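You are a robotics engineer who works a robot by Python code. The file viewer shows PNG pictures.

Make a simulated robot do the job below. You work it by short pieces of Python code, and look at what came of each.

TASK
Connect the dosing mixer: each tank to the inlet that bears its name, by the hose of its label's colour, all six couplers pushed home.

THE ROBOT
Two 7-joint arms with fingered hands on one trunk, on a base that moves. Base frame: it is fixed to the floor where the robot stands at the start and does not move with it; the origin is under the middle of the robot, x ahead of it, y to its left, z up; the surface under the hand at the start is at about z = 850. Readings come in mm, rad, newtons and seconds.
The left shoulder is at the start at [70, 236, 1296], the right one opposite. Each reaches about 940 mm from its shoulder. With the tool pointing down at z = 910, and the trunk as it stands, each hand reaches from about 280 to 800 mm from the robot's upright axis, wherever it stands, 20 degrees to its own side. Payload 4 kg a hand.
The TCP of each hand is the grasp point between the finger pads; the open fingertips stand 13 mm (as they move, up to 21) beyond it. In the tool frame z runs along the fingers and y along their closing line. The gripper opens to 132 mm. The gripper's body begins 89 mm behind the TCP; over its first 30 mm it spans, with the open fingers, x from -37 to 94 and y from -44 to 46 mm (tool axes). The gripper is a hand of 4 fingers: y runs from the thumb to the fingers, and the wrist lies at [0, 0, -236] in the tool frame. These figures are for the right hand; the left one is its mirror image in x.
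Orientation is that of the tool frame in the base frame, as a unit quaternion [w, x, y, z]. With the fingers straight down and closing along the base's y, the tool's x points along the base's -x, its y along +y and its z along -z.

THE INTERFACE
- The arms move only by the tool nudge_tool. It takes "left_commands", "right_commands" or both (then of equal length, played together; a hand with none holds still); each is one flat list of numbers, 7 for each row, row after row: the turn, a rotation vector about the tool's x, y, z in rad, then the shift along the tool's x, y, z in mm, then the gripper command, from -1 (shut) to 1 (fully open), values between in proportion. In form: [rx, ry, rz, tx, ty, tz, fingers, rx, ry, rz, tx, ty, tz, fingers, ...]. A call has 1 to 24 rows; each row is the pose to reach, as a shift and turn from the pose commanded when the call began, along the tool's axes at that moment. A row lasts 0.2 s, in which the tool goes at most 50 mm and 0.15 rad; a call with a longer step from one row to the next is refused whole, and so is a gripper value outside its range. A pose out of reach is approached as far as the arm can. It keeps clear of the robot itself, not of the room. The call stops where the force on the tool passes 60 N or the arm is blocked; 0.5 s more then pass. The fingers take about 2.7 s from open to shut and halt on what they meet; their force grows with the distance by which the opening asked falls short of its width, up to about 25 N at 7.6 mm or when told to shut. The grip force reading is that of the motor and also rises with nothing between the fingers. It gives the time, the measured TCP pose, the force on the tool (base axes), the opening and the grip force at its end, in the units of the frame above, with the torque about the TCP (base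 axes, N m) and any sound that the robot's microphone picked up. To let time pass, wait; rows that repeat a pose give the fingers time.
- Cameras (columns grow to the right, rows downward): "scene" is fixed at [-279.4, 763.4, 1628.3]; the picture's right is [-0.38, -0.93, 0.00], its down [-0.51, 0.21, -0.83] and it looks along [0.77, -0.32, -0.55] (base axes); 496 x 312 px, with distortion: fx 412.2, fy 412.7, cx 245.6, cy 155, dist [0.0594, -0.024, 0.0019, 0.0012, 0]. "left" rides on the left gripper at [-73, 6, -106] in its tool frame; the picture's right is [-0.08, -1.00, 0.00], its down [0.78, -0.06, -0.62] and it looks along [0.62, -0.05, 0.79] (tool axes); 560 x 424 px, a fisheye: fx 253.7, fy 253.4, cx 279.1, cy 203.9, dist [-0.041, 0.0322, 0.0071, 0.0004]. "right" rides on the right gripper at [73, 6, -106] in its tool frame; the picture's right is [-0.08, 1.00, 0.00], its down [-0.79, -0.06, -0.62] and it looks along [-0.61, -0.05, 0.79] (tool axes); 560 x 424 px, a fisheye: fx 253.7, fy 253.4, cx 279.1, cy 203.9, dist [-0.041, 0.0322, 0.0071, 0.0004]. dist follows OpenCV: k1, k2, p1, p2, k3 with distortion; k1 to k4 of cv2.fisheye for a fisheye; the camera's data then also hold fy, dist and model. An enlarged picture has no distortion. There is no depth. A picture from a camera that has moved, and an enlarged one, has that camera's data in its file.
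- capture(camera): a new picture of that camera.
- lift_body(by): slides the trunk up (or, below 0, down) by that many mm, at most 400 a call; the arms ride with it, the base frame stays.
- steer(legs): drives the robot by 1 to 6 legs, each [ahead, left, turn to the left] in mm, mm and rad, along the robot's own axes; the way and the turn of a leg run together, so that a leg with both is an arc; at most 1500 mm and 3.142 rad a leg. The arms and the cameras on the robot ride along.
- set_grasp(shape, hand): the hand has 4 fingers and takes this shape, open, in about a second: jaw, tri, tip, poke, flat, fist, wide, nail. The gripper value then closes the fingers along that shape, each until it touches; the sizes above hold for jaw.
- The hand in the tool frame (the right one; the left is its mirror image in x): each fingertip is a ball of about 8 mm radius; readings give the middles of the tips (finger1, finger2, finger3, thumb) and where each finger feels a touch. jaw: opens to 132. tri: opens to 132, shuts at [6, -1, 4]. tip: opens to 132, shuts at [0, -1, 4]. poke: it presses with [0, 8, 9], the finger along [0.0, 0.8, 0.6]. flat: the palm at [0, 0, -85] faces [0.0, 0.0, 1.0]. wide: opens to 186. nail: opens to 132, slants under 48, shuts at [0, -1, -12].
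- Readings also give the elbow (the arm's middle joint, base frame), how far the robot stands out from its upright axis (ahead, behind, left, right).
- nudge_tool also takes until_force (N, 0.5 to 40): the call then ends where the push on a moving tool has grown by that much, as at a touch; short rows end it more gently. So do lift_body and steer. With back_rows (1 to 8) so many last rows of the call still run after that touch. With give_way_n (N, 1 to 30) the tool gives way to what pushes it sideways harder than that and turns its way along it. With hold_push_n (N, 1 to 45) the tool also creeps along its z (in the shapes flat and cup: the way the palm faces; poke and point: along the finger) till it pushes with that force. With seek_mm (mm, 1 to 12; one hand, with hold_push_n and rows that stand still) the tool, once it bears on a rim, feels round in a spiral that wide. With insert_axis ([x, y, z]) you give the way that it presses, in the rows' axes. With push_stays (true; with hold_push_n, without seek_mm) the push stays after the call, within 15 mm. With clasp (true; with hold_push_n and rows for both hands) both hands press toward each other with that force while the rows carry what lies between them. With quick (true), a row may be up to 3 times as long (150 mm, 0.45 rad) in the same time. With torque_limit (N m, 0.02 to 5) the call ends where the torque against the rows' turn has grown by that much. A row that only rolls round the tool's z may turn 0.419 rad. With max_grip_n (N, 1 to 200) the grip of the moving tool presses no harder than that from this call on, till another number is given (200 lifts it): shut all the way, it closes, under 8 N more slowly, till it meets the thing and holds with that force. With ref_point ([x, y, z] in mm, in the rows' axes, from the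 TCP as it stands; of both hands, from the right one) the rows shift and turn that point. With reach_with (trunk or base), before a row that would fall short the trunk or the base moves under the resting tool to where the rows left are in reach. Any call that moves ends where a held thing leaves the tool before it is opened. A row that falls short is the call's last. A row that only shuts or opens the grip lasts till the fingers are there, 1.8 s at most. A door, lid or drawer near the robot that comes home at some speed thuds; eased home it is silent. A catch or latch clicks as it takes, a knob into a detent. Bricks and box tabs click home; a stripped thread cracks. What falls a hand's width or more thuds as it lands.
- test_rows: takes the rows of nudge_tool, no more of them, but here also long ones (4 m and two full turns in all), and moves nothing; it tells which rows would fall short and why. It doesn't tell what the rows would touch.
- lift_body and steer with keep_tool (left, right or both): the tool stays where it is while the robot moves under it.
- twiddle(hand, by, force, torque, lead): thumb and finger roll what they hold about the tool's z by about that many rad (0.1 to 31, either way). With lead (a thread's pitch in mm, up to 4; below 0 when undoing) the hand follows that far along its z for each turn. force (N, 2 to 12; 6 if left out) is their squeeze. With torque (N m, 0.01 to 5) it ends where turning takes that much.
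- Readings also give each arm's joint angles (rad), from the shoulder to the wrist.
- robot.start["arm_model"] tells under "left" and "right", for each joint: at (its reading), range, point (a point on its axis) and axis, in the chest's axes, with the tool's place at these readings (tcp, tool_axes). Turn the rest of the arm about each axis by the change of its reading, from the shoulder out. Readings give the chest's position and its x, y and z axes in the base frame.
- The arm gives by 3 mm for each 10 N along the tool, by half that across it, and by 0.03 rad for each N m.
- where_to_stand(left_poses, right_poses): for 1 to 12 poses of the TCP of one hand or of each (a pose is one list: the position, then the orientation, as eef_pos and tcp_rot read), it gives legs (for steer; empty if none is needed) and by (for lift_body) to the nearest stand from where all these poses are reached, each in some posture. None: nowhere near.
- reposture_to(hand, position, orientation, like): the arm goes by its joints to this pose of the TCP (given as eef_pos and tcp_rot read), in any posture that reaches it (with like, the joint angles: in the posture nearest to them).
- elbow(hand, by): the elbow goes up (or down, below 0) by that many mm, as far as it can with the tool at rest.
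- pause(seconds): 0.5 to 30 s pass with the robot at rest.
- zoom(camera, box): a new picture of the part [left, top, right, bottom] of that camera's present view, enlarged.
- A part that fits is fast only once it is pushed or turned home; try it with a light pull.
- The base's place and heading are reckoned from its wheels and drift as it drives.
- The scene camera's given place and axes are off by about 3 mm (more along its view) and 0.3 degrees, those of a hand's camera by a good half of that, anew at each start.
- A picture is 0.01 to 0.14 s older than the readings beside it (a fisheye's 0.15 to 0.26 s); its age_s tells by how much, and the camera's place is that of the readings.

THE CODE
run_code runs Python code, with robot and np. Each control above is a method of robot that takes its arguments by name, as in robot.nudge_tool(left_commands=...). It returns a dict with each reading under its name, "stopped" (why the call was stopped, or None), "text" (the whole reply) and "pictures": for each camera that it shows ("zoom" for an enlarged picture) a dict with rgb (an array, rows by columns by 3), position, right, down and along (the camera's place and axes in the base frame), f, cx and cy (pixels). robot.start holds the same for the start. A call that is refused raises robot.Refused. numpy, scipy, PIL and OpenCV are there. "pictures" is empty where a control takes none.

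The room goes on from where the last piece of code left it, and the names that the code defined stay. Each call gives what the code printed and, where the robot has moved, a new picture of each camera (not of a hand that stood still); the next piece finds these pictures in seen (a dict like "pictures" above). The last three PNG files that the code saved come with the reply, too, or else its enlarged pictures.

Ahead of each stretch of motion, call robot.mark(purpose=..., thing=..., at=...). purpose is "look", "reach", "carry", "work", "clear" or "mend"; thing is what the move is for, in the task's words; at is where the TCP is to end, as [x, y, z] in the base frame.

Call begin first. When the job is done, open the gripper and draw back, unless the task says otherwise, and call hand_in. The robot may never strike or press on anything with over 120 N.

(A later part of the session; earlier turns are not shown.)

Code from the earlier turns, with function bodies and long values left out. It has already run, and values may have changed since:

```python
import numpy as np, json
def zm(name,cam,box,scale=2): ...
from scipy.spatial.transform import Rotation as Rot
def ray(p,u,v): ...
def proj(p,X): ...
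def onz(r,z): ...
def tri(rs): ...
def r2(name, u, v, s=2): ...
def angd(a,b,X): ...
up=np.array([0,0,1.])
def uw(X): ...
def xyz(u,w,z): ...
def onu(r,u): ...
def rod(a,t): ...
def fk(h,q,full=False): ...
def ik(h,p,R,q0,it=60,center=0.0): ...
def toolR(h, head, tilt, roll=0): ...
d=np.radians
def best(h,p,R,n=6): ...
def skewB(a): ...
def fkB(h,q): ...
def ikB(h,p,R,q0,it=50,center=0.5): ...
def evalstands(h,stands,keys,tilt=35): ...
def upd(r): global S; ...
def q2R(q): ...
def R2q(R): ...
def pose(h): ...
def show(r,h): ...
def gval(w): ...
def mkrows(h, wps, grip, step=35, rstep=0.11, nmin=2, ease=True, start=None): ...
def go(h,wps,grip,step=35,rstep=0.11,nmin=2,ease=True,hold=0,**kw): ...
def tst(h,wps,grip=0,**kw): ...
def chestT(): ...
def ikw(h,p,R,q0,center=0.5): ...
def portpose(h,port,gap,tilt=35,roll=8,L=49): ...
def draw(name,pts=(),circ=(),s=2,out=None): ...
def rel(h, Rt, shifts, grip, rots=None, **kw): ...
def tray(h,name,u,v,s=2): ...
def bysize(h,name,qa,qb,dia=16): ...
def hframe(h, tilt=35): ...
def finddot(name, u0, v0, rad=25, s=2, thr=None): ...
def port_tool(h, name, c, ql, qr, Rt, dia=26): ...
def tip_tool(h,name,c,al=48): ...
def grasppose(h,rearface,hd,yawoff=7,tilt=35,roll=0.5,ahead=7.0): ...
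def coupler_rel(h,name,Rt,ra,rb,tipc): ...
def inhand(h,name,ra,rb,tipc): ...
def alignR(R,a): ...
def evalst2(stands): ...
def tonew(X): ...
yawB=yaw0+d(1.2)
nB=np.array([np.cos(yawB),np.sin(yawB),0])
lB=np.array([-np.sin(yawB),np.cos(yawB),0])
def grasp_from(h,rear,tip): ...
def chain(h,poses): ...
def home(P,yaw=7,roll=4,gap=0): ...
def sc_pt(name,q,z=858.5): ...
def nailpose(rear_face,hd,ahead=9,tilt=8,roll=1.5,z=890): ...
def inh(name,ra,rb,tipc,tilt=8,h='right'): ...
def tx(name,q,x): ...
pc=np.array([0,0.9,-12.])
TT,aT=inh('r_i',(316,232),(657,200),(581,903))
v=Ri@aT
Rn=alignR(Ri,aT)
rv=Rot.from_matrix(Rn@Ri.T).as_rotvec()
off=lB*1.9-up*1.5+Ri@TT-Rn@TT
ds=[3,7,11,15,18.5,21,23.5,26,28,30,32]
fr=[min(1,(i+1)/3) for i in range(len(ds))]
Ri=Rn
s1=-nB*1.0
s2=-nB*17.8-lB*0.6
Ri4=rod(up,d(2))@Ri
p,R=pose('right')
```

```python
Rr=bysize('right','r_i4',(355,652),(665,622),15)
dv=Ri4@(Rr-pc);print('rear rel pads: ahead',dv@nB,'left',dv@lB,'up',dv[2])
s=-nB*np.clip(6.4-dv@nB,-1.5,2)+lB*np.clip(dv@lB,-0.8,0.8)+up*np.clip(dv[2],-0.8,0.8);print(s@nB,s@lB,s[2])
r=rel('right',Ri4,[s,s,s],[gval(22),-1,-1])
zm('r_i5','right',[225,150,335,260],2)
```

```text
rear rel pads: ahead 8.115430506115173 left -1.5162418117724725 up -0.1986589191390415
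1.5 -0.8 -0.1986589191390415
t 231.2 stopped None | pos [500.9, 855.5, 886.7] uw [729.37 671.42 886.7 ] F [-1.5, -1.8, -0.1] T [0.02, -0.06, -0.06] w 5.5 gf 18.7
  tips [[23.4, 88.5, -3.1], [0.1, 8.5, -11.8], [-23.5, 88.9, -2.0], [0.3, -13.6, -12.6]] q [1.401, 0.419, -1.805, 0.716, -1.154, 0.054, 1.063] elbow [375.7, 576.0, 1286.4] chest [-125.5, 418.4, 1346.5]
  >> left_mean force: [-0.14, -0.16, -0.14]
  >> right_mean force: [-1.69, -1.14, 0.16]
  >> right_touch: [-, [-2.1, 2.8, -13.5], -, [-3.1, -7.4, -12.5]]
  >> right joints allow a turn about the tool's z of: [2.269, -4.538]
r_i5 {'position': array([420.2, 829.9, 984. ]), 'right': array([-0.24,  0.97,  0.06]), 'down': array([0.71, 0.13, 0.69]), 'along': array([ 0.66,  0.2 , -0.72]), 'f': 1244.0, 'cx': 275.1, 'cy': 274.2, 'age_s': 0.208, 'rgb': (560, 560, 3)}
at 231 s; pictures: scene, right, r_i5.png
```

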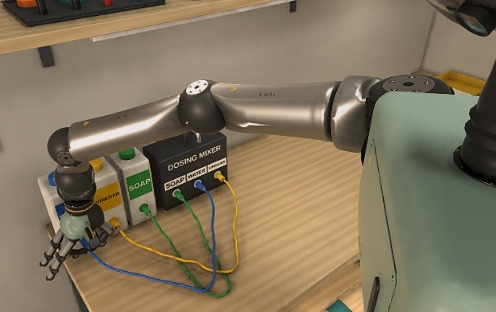

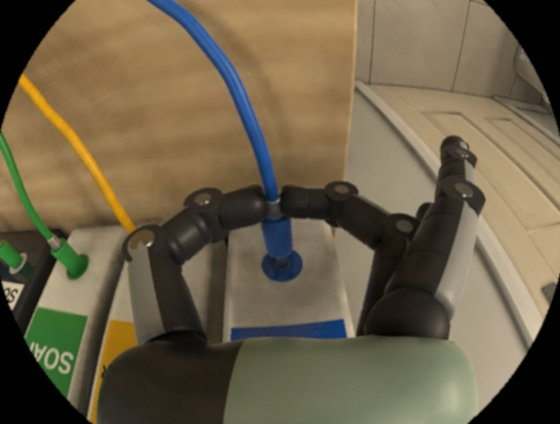

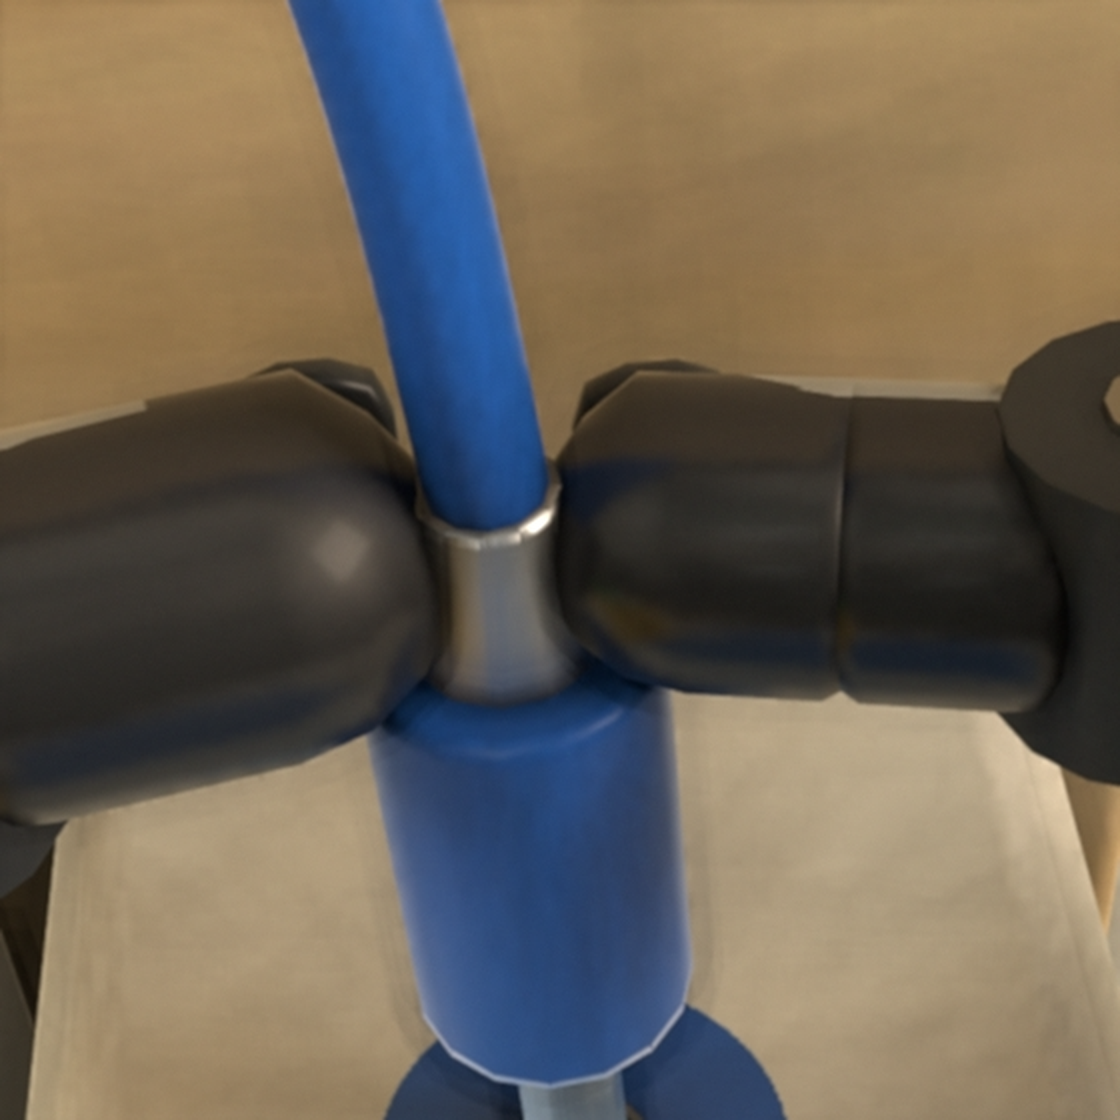

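```python
robot.mark(purpose='work',thing='push the blue coupler home in the WATER tank',at=[float(x) for x in pose('right')[0]+nB*20])
ds=[3,6,9,12,15,18,21,24,26.5,29,31,33,35]
r=rel('right',Ri4,[nB*x for x in ds],-1,until_force=21)
zm('r_i6','right',[225,160,335,270],2)
```

```text
t 233.8 stopped stopped in row 11 (right hand): the force on the tool changed by as much as was asked; the commanded pose now lies on the row's line, as far along as the tool got | pos [518.9, 863.5, 885.1] uw [748.92 673.8  885.1 ] F [-10.6, -6.6, 1.3] T [0.09, -0.17, -0.16] w 4.0 gf 24.8
  tips [[22.7, 77.5, 4.8], [0.4, 6.9, -11.3], [-23.0, 78.0, 3.0], [0.2, -13.3, -13.7]] q [1.381, 0.272, -1.881, 0.389, -1.15, 0.209, 0.934] elbow [336.5, 605.1, 1274.1] chest [-127.1, 417.3, 1346.5]
  >> right_touch: [-, [-0.4, 2.2, -13.3], -, [-3.1, -8.3, -12.8]]
  >> right joints allow a turn about the tool's z of: [2.269, -4.538]
  >> heard: snap
  >> stopped in row 11 (right hand): the force on the tool changed by as much as was asked; the commanded pose now lies on the row's line, as far along as the tool got
r_i6 {'position': array([440.1, 837.6, 984.3]), 'right': array([-0.23,  0.97,  0.06]), 'down': array([0.71, 0.13, 0.69]), 'along': array([ 0.66,  0.2 , -0.72]), 'f': 1235.7, 'cx': 274.8, 'cy': 221.7, 'age_s': 0.214, 'rgb': (560, 560, 3)}
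at 234 s; pictures: scene, right, r_i6.png
```

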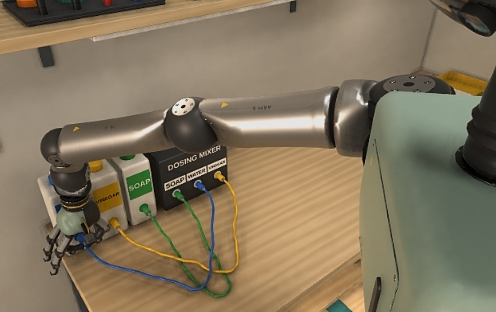

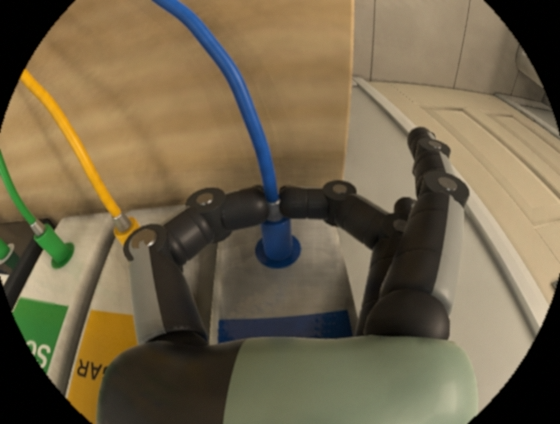

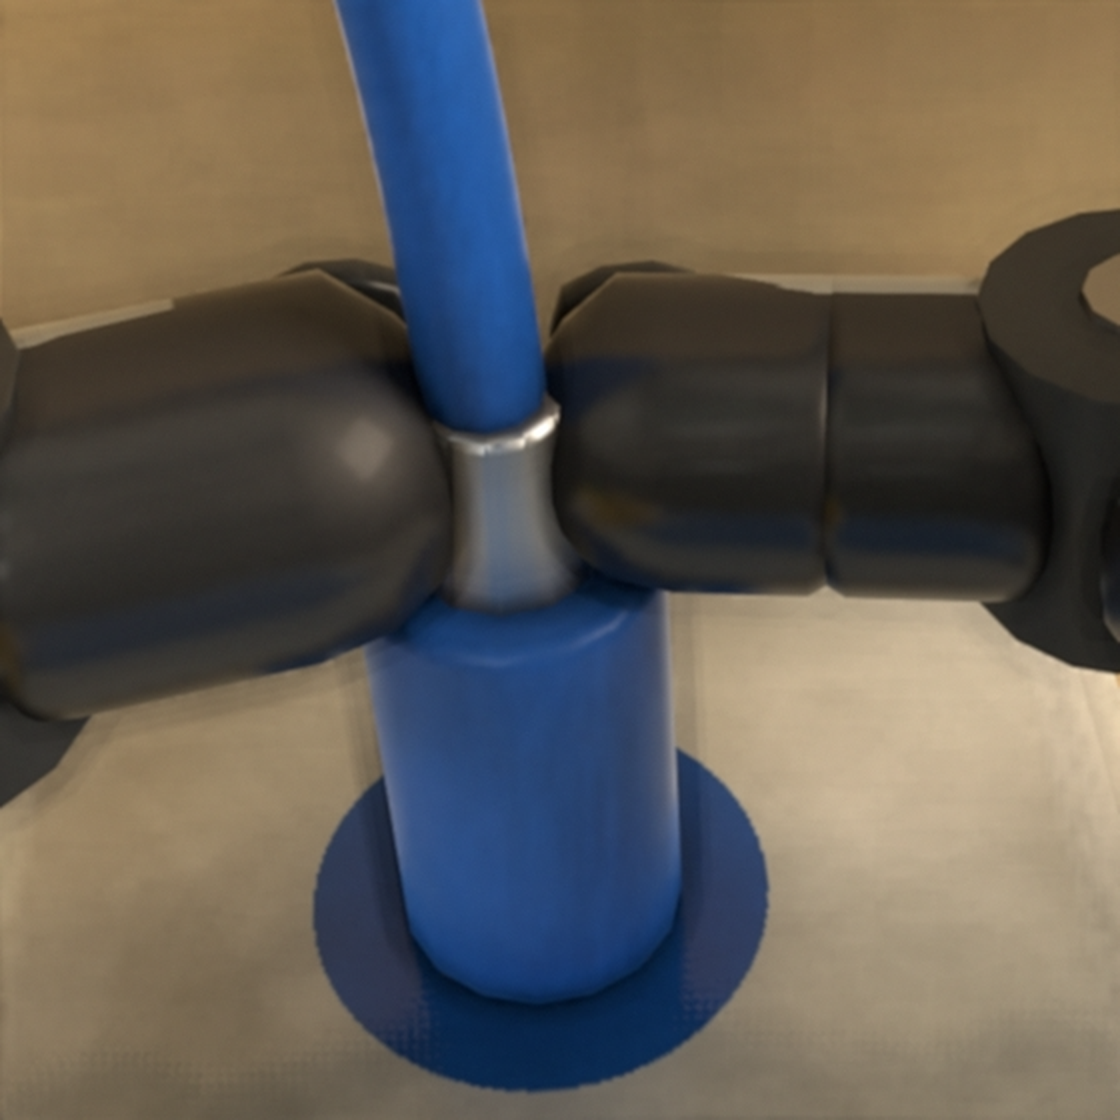

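```python
robot.mark(purpose='work',thing='light pull on the blue coupler in the WATER tank',at=[float(x) for x in pose('right')[0]])
r=rel('right',Ri4,[-nB*x-lB*0.8*min(1,x/6) for x in (3,6,8.5,8.5,8.5)],-1)
zm('r_i7','right',[225,160,335,270],2)
```

```text
t 234.9 stopped None | pos [518.3, 860.2, 886.4] uw [747.38 670.82 886.4 ] F [9.1, 4.5, 0.5] T [-0.08, 0.11, 0.01] w 2.3 gf 24.8
  tips [[23.1, 76.5, 4.5], [0.4, 6.9, -11.3], [-22.9, 78.6, 3.7], [-0.6, -12.1, -12.9]] q [1.393, 0.361, -1.808, 0.557, -1.159, 0.105, 0.972] elbow [363.7, 590.6, 1281.0] chest [-122.6, 419.8, 1346.8]
  >> left_mean force: [-0.17, -0.45, 0.04]
  >> right_mean force: [7.52, 5.17, -0.25]
  >> right_touch: [-, [-1.3, 2.9, -12.6], -, [-1.3, -6.0, -13.1]]
  >> right joints allow a turn about the tool's z of: [2.443, -4.538]
r_i7 {'position': array([439.6, 834.5, 985.1]), 'right': array([-0.24,  0.97,  0.06]), 'down': array([0.71, 0.13, 0.69]), 'along': array([ 0.66,  0.21, -0.72]), 'f': 1235.7, 'cx': 274.8, 'cy': 221.7, 'age_s': 0.215, 'rgb': (560, 560, 3)}
at 235 s; pictures: scene, r_i7.png
```

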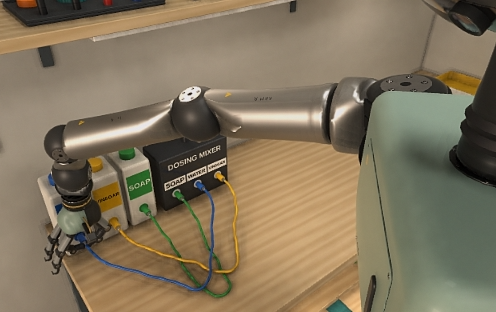

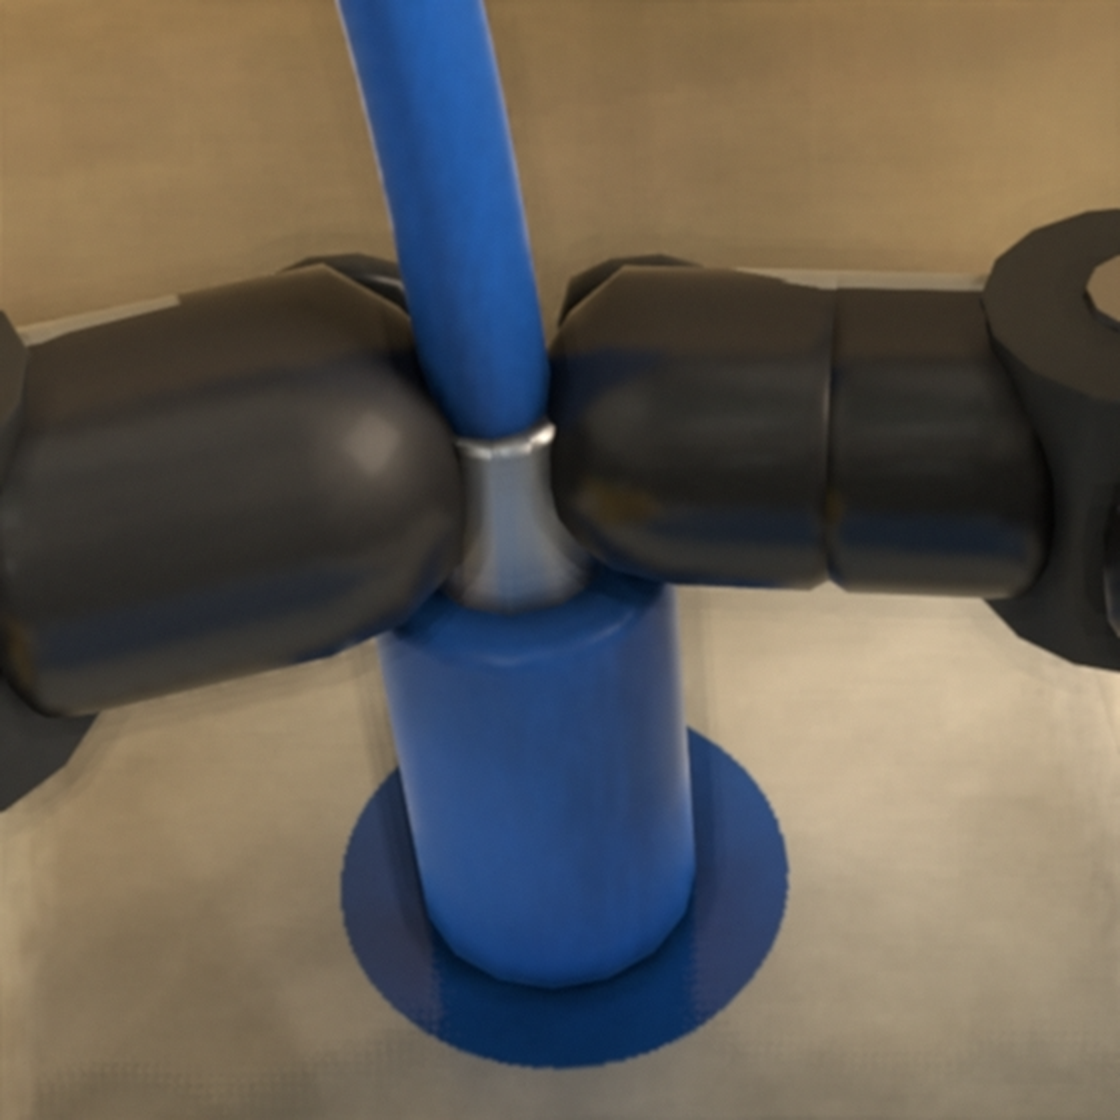

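```python
p,R=pose('right')
pe=xyz(470,370,1000);Re=toolR('right',yawB+d(25),d(8),d(3))
wb=[(p-nB*12+up*40,R),(xyz(610,590,985),toolR('right',yawB+d(10),d(8),d(3))),(pe,Re)]
r=tst('right',wb,gval(27),step=42,rstep=0.12)
assert 'every row is in reach' in r['text']
robot.mark(purpose='clear',thing='blue coupler in the WATER tank',at=[float(x) for x in pe])
r=rel('right',Ri4,[nB*3.7,nB*3.7],[-1,gval(27)])
p,R=pose('right');wb[0]=(p-nB*12+up*40,R)
r=go('right',wb,lambda f:gval(27) if f<0.25 else 1.0,step=42,rstep=0.12)
zm('s_ft','scene',[35,170,165,260],2)
zm('s_fm','scene',[155,150,245,215],2)
zm('s_fa','scene',[20,105,330,312],2)
```

```text
14 rows: right hand would fall short: row 13, 14 (row 13: joint 4 at its end (1 is at the shoulder); short by 19.0 mm and 0.017 rad; the last pose is in reach with the trunk moved by 50.0 mm; with reach_with the robot looks for a place from which the rows are in reach)
right fingertips at the last pose, as now bent (base frame): [[268.0, 532.0, 996.0], [331.0, 493.0, 1012.0], [302.0, 563.0, 1003.0], [344.0, 479.0, 1012.0]]
Traceback (most recent call last):
  File "code144", line 5, in <module>
    assert 'every row is in reach' in r['text']
           ^^^^^^^^^^^^^^^^^^^^^^^^^^^^^^^^^^^^
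AssertionError
at 235 s; pictures: scene
```

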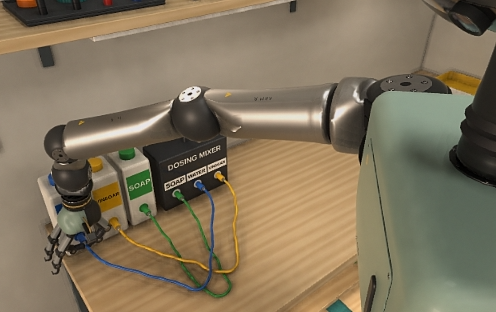

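```python
pe=xyz(520,335,975);Re=toolR('right',yawB+d(15),d(8),d(3))
wb=[(p-nB*12+up*40,R),(xyz(615,585,968),toolR('right',yawB+d(8),d(8),d(3))),(pe,Re)]
r=tst('right',wb,gval(27),step=42,rstep=0.12)
assert 'every row is in reach' in r['text']
robot.mark(purpose='clear',thing='blue coupler in the WATER tank',at=[float(x) for x in pe])
r=rel('right',Ri4,[nB*3.7,nB*3.7],[-1,gval(27)])
p,R=pose('right');wb[0]=(p-nB*12+up*40,R)
r=go('right',wb,lambda f:gval(27) if f<0.25 else 1.0,step=42,rstep=0.12)
zm('s_ft','scene',[35,170,165,260],2)
zm('s_fm','scene',[155,150,245,215],2)
zm('s_fa','scene',[20,105,330,312],2)
```

```text
14 rows: every row is in reach
right fingertips at the last pose, as now bent (base frame): [[335.0, 524.0, 971.0], [390.0, 475.0, 987.0], [373.0, 549.0, 978.0], [400.0, 459.0, 987.0]]
t 236.8 stopped None | pos [516.8, 859.3, 886.3] uw [745.68 670.4  886.3 ] F [-0.5, -1.1, 0.5] T [0.01, 0.01, 0.0] w 27.0 gf 0.1
  tips [[22.7, 103.0, -12.0], [-0.6, 22.2, -10.9], [-23.6, 102.7, -12.8], [0.2, -23.5, -12.2]] q [1.389, 0.354, -1.81, 0.545, -1.159, 0.11, 0.967] elbow [359.4, 591.3, 1276.8] chest [-124.1, 419.3, 1345.8]
  >> right joints allow a turn about the tool's z of: [2.443, -4.538]
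t 240.6 stopped None | pos [400.1, 472.8, 974.2] uw [520.97 334.98 974.2 ] F [-0.7, 0.0, 0.3] T [0.0, 0.02, -0.01] w 132.0 gf 0.0
  tips [[22.7, 103.0, -12.0], [0.2, 74.2, 4.6], [-23.1, 102.0, -11.7], [0.3, -76.2, 4.4]] q [1.518, 1.717, -1.772, 2.381, -1.272, -0.281, 1.103] elbow [402.1, 155.7, 1337.1] chest [-124.9, 416.3, 1345.7]
  >> right joints allow a turn about the tool's z of: [1.92, -4.014]
s_ft {'position': array([-279.4,  763.4, 1628.3]), 'right': array([-0.38, -0.93,  0.  ]), 'down': array([-0.51,  0.21, -0.83]), 'along': array([ 0.77, -0.32, -0.55]), 'f': 1434.1, 'cx': 749.4, 'cy': -50.8, 'age_s': 0.07, 'rgb': (312, 496, 3)}
s_fm {'position': array([-279.4,  763.4, 1628.3]), 'right': array([-0.38, -0.93,  0.  ]), 'down': array([-0.51,  0.21, -0.83]), 'along': array([ 0.77, -0.32, -0.55]), 'f': 1982.1, 'cx': 466.9, 'cy': 24.0, 'age_s': 0.07, 'rgb': (312, 496, 3)}
s_fa {'position': array([-279.4,  763.4, 1628.3]), 'right': array([-0.38, -0.93,  0.  ]), 'down': array([-0.51,  0.21, -0.83]), 'along': array([ 0.77, -0.32, -0.55]), 'f': 626.6, 'cx': 353.1, 'cy': 75.8, 'age_s': 0.07, 'rgb': (312, 496, 3)}
at 241 s; pictures: scene, right, s_ft.png, s_fm.png, s_fa.png
```

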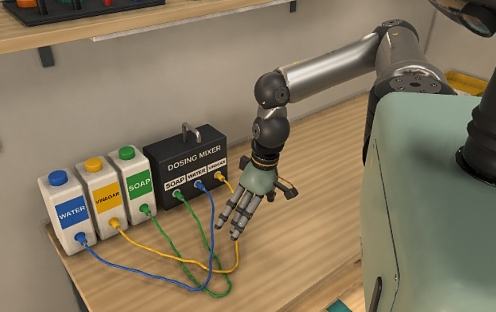

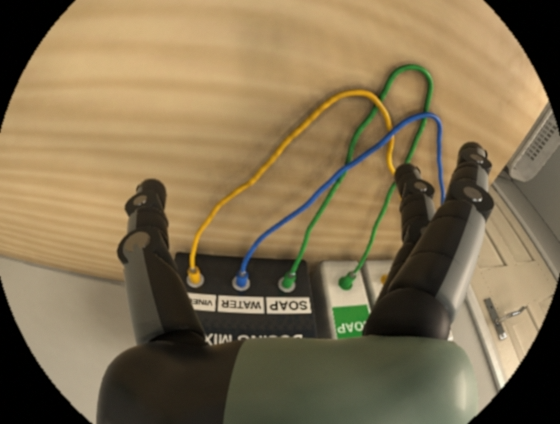

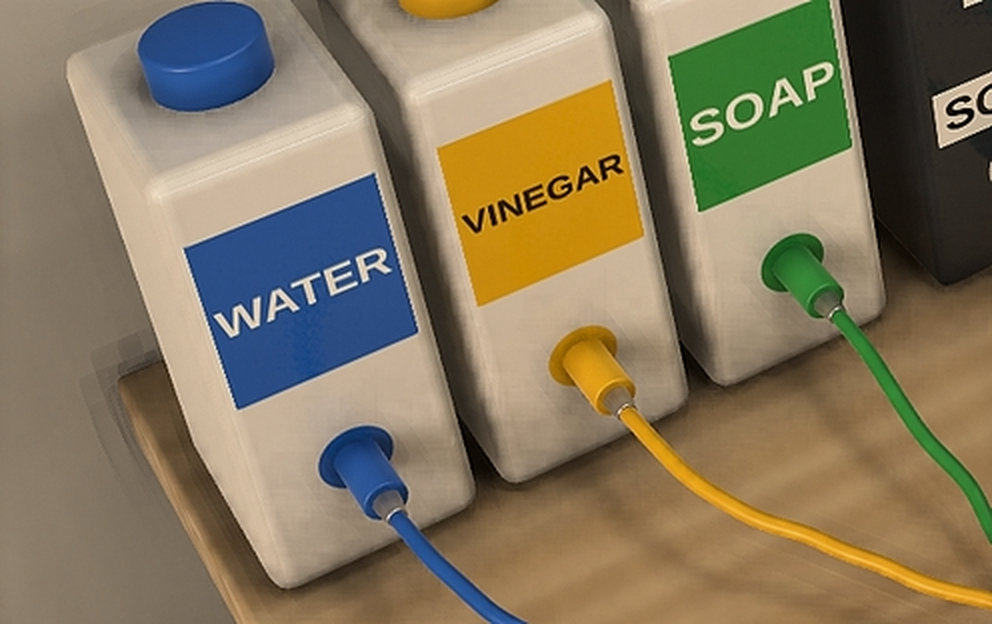

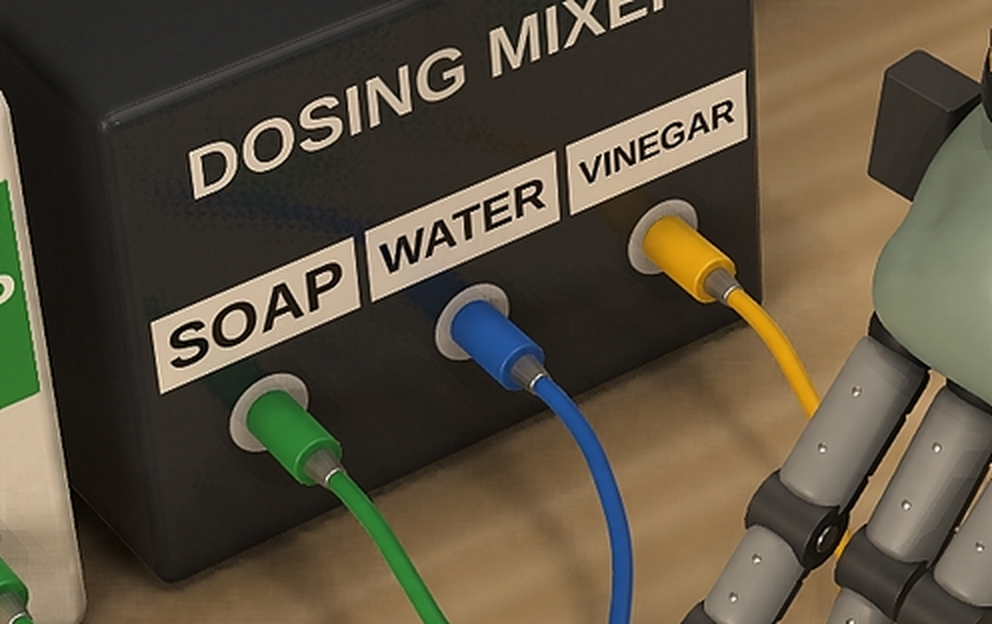

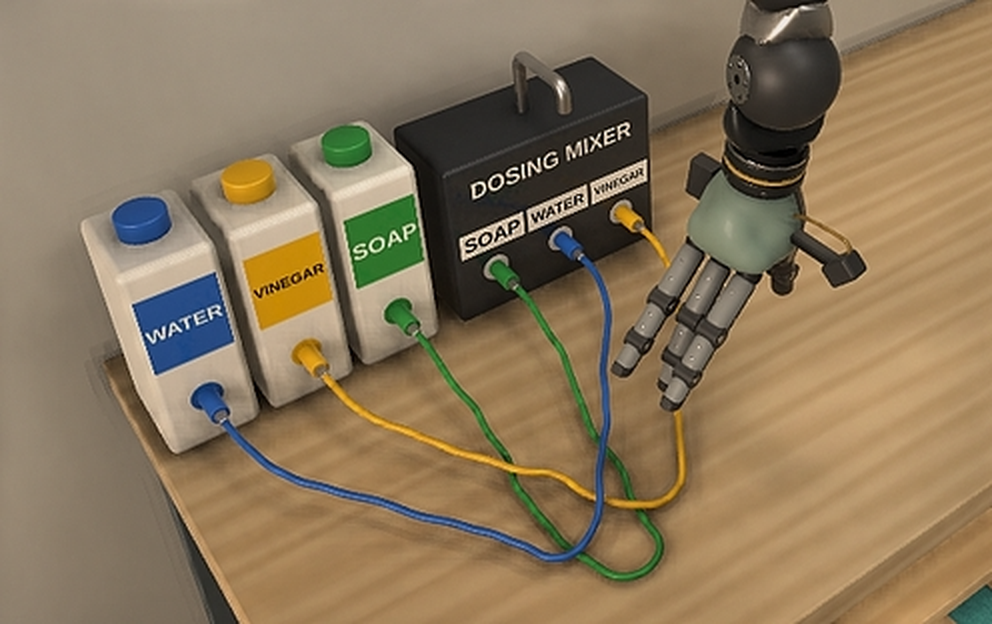

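```python
chk={'tank WATER':('s_ft',(356,457),(396,515)),'tank VINEGAR':('s_ft',(583,356),(625,407)),'tank SOAP':('s_ft',(792,262),(836,313)),
     'inlet SOAP':('s_fm',(270,412),(335,476)),'inlet WATER':('s_fm',(472,322),(539,381)),'inlet VINEGAR':('s_fm',(662,237),(731,292))}
for k,(n,c,e) in chk.items():
    C=sc_pt(n,c,899.5);E=sc_pt(n,e,899.5);print(k,'port',np.round(uw(C),1),'stands out',round((C-E)@nB,1))
zm('r_f','right',[170,245,380,315],2)
```

```text
tank WATER port [776.1 672.4 899.5] stands out 36.7
tank VINEGAR port [776.5 587.3 899.5] stands out 35.3
tank SOAP port [777.4 502.  899.5] stands out 37.2
inlet SOAP port [777.5 401.5 899.5] stands out 37.1
inlet WATER port [777.8 331.5 899.5] stands out 36.6
inlet VINEGAR port [778.3 261.4 899.5] stands out 36.4
r_f {'position': array([ 324.7,  428. , 1067.9]), 'right': array([-0.46,  0.89,  0.07]), 'down': array([0.64, 0.28, 0.72]), 'along': array([ 0.62,  0.37, -0.69]), 'f': 584.3, 'cx': 292.4, 'cy': 82.8, 'age_s': 0.2, 'rgb': (560, 560, 3)}
at 241 s; pictures: r_f.png
```

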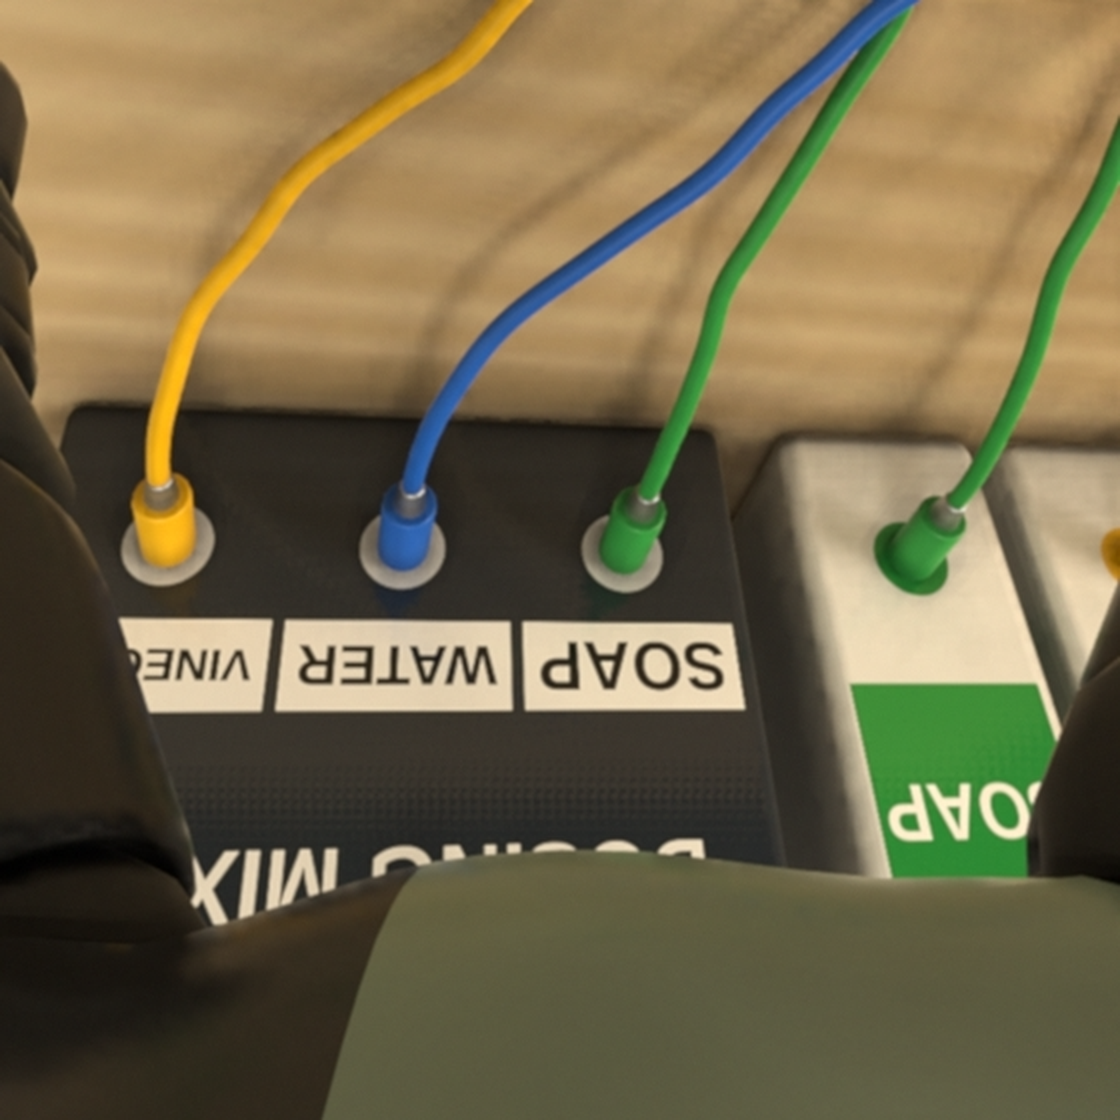

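Request:
hand_in()

```text
Handed in.
```

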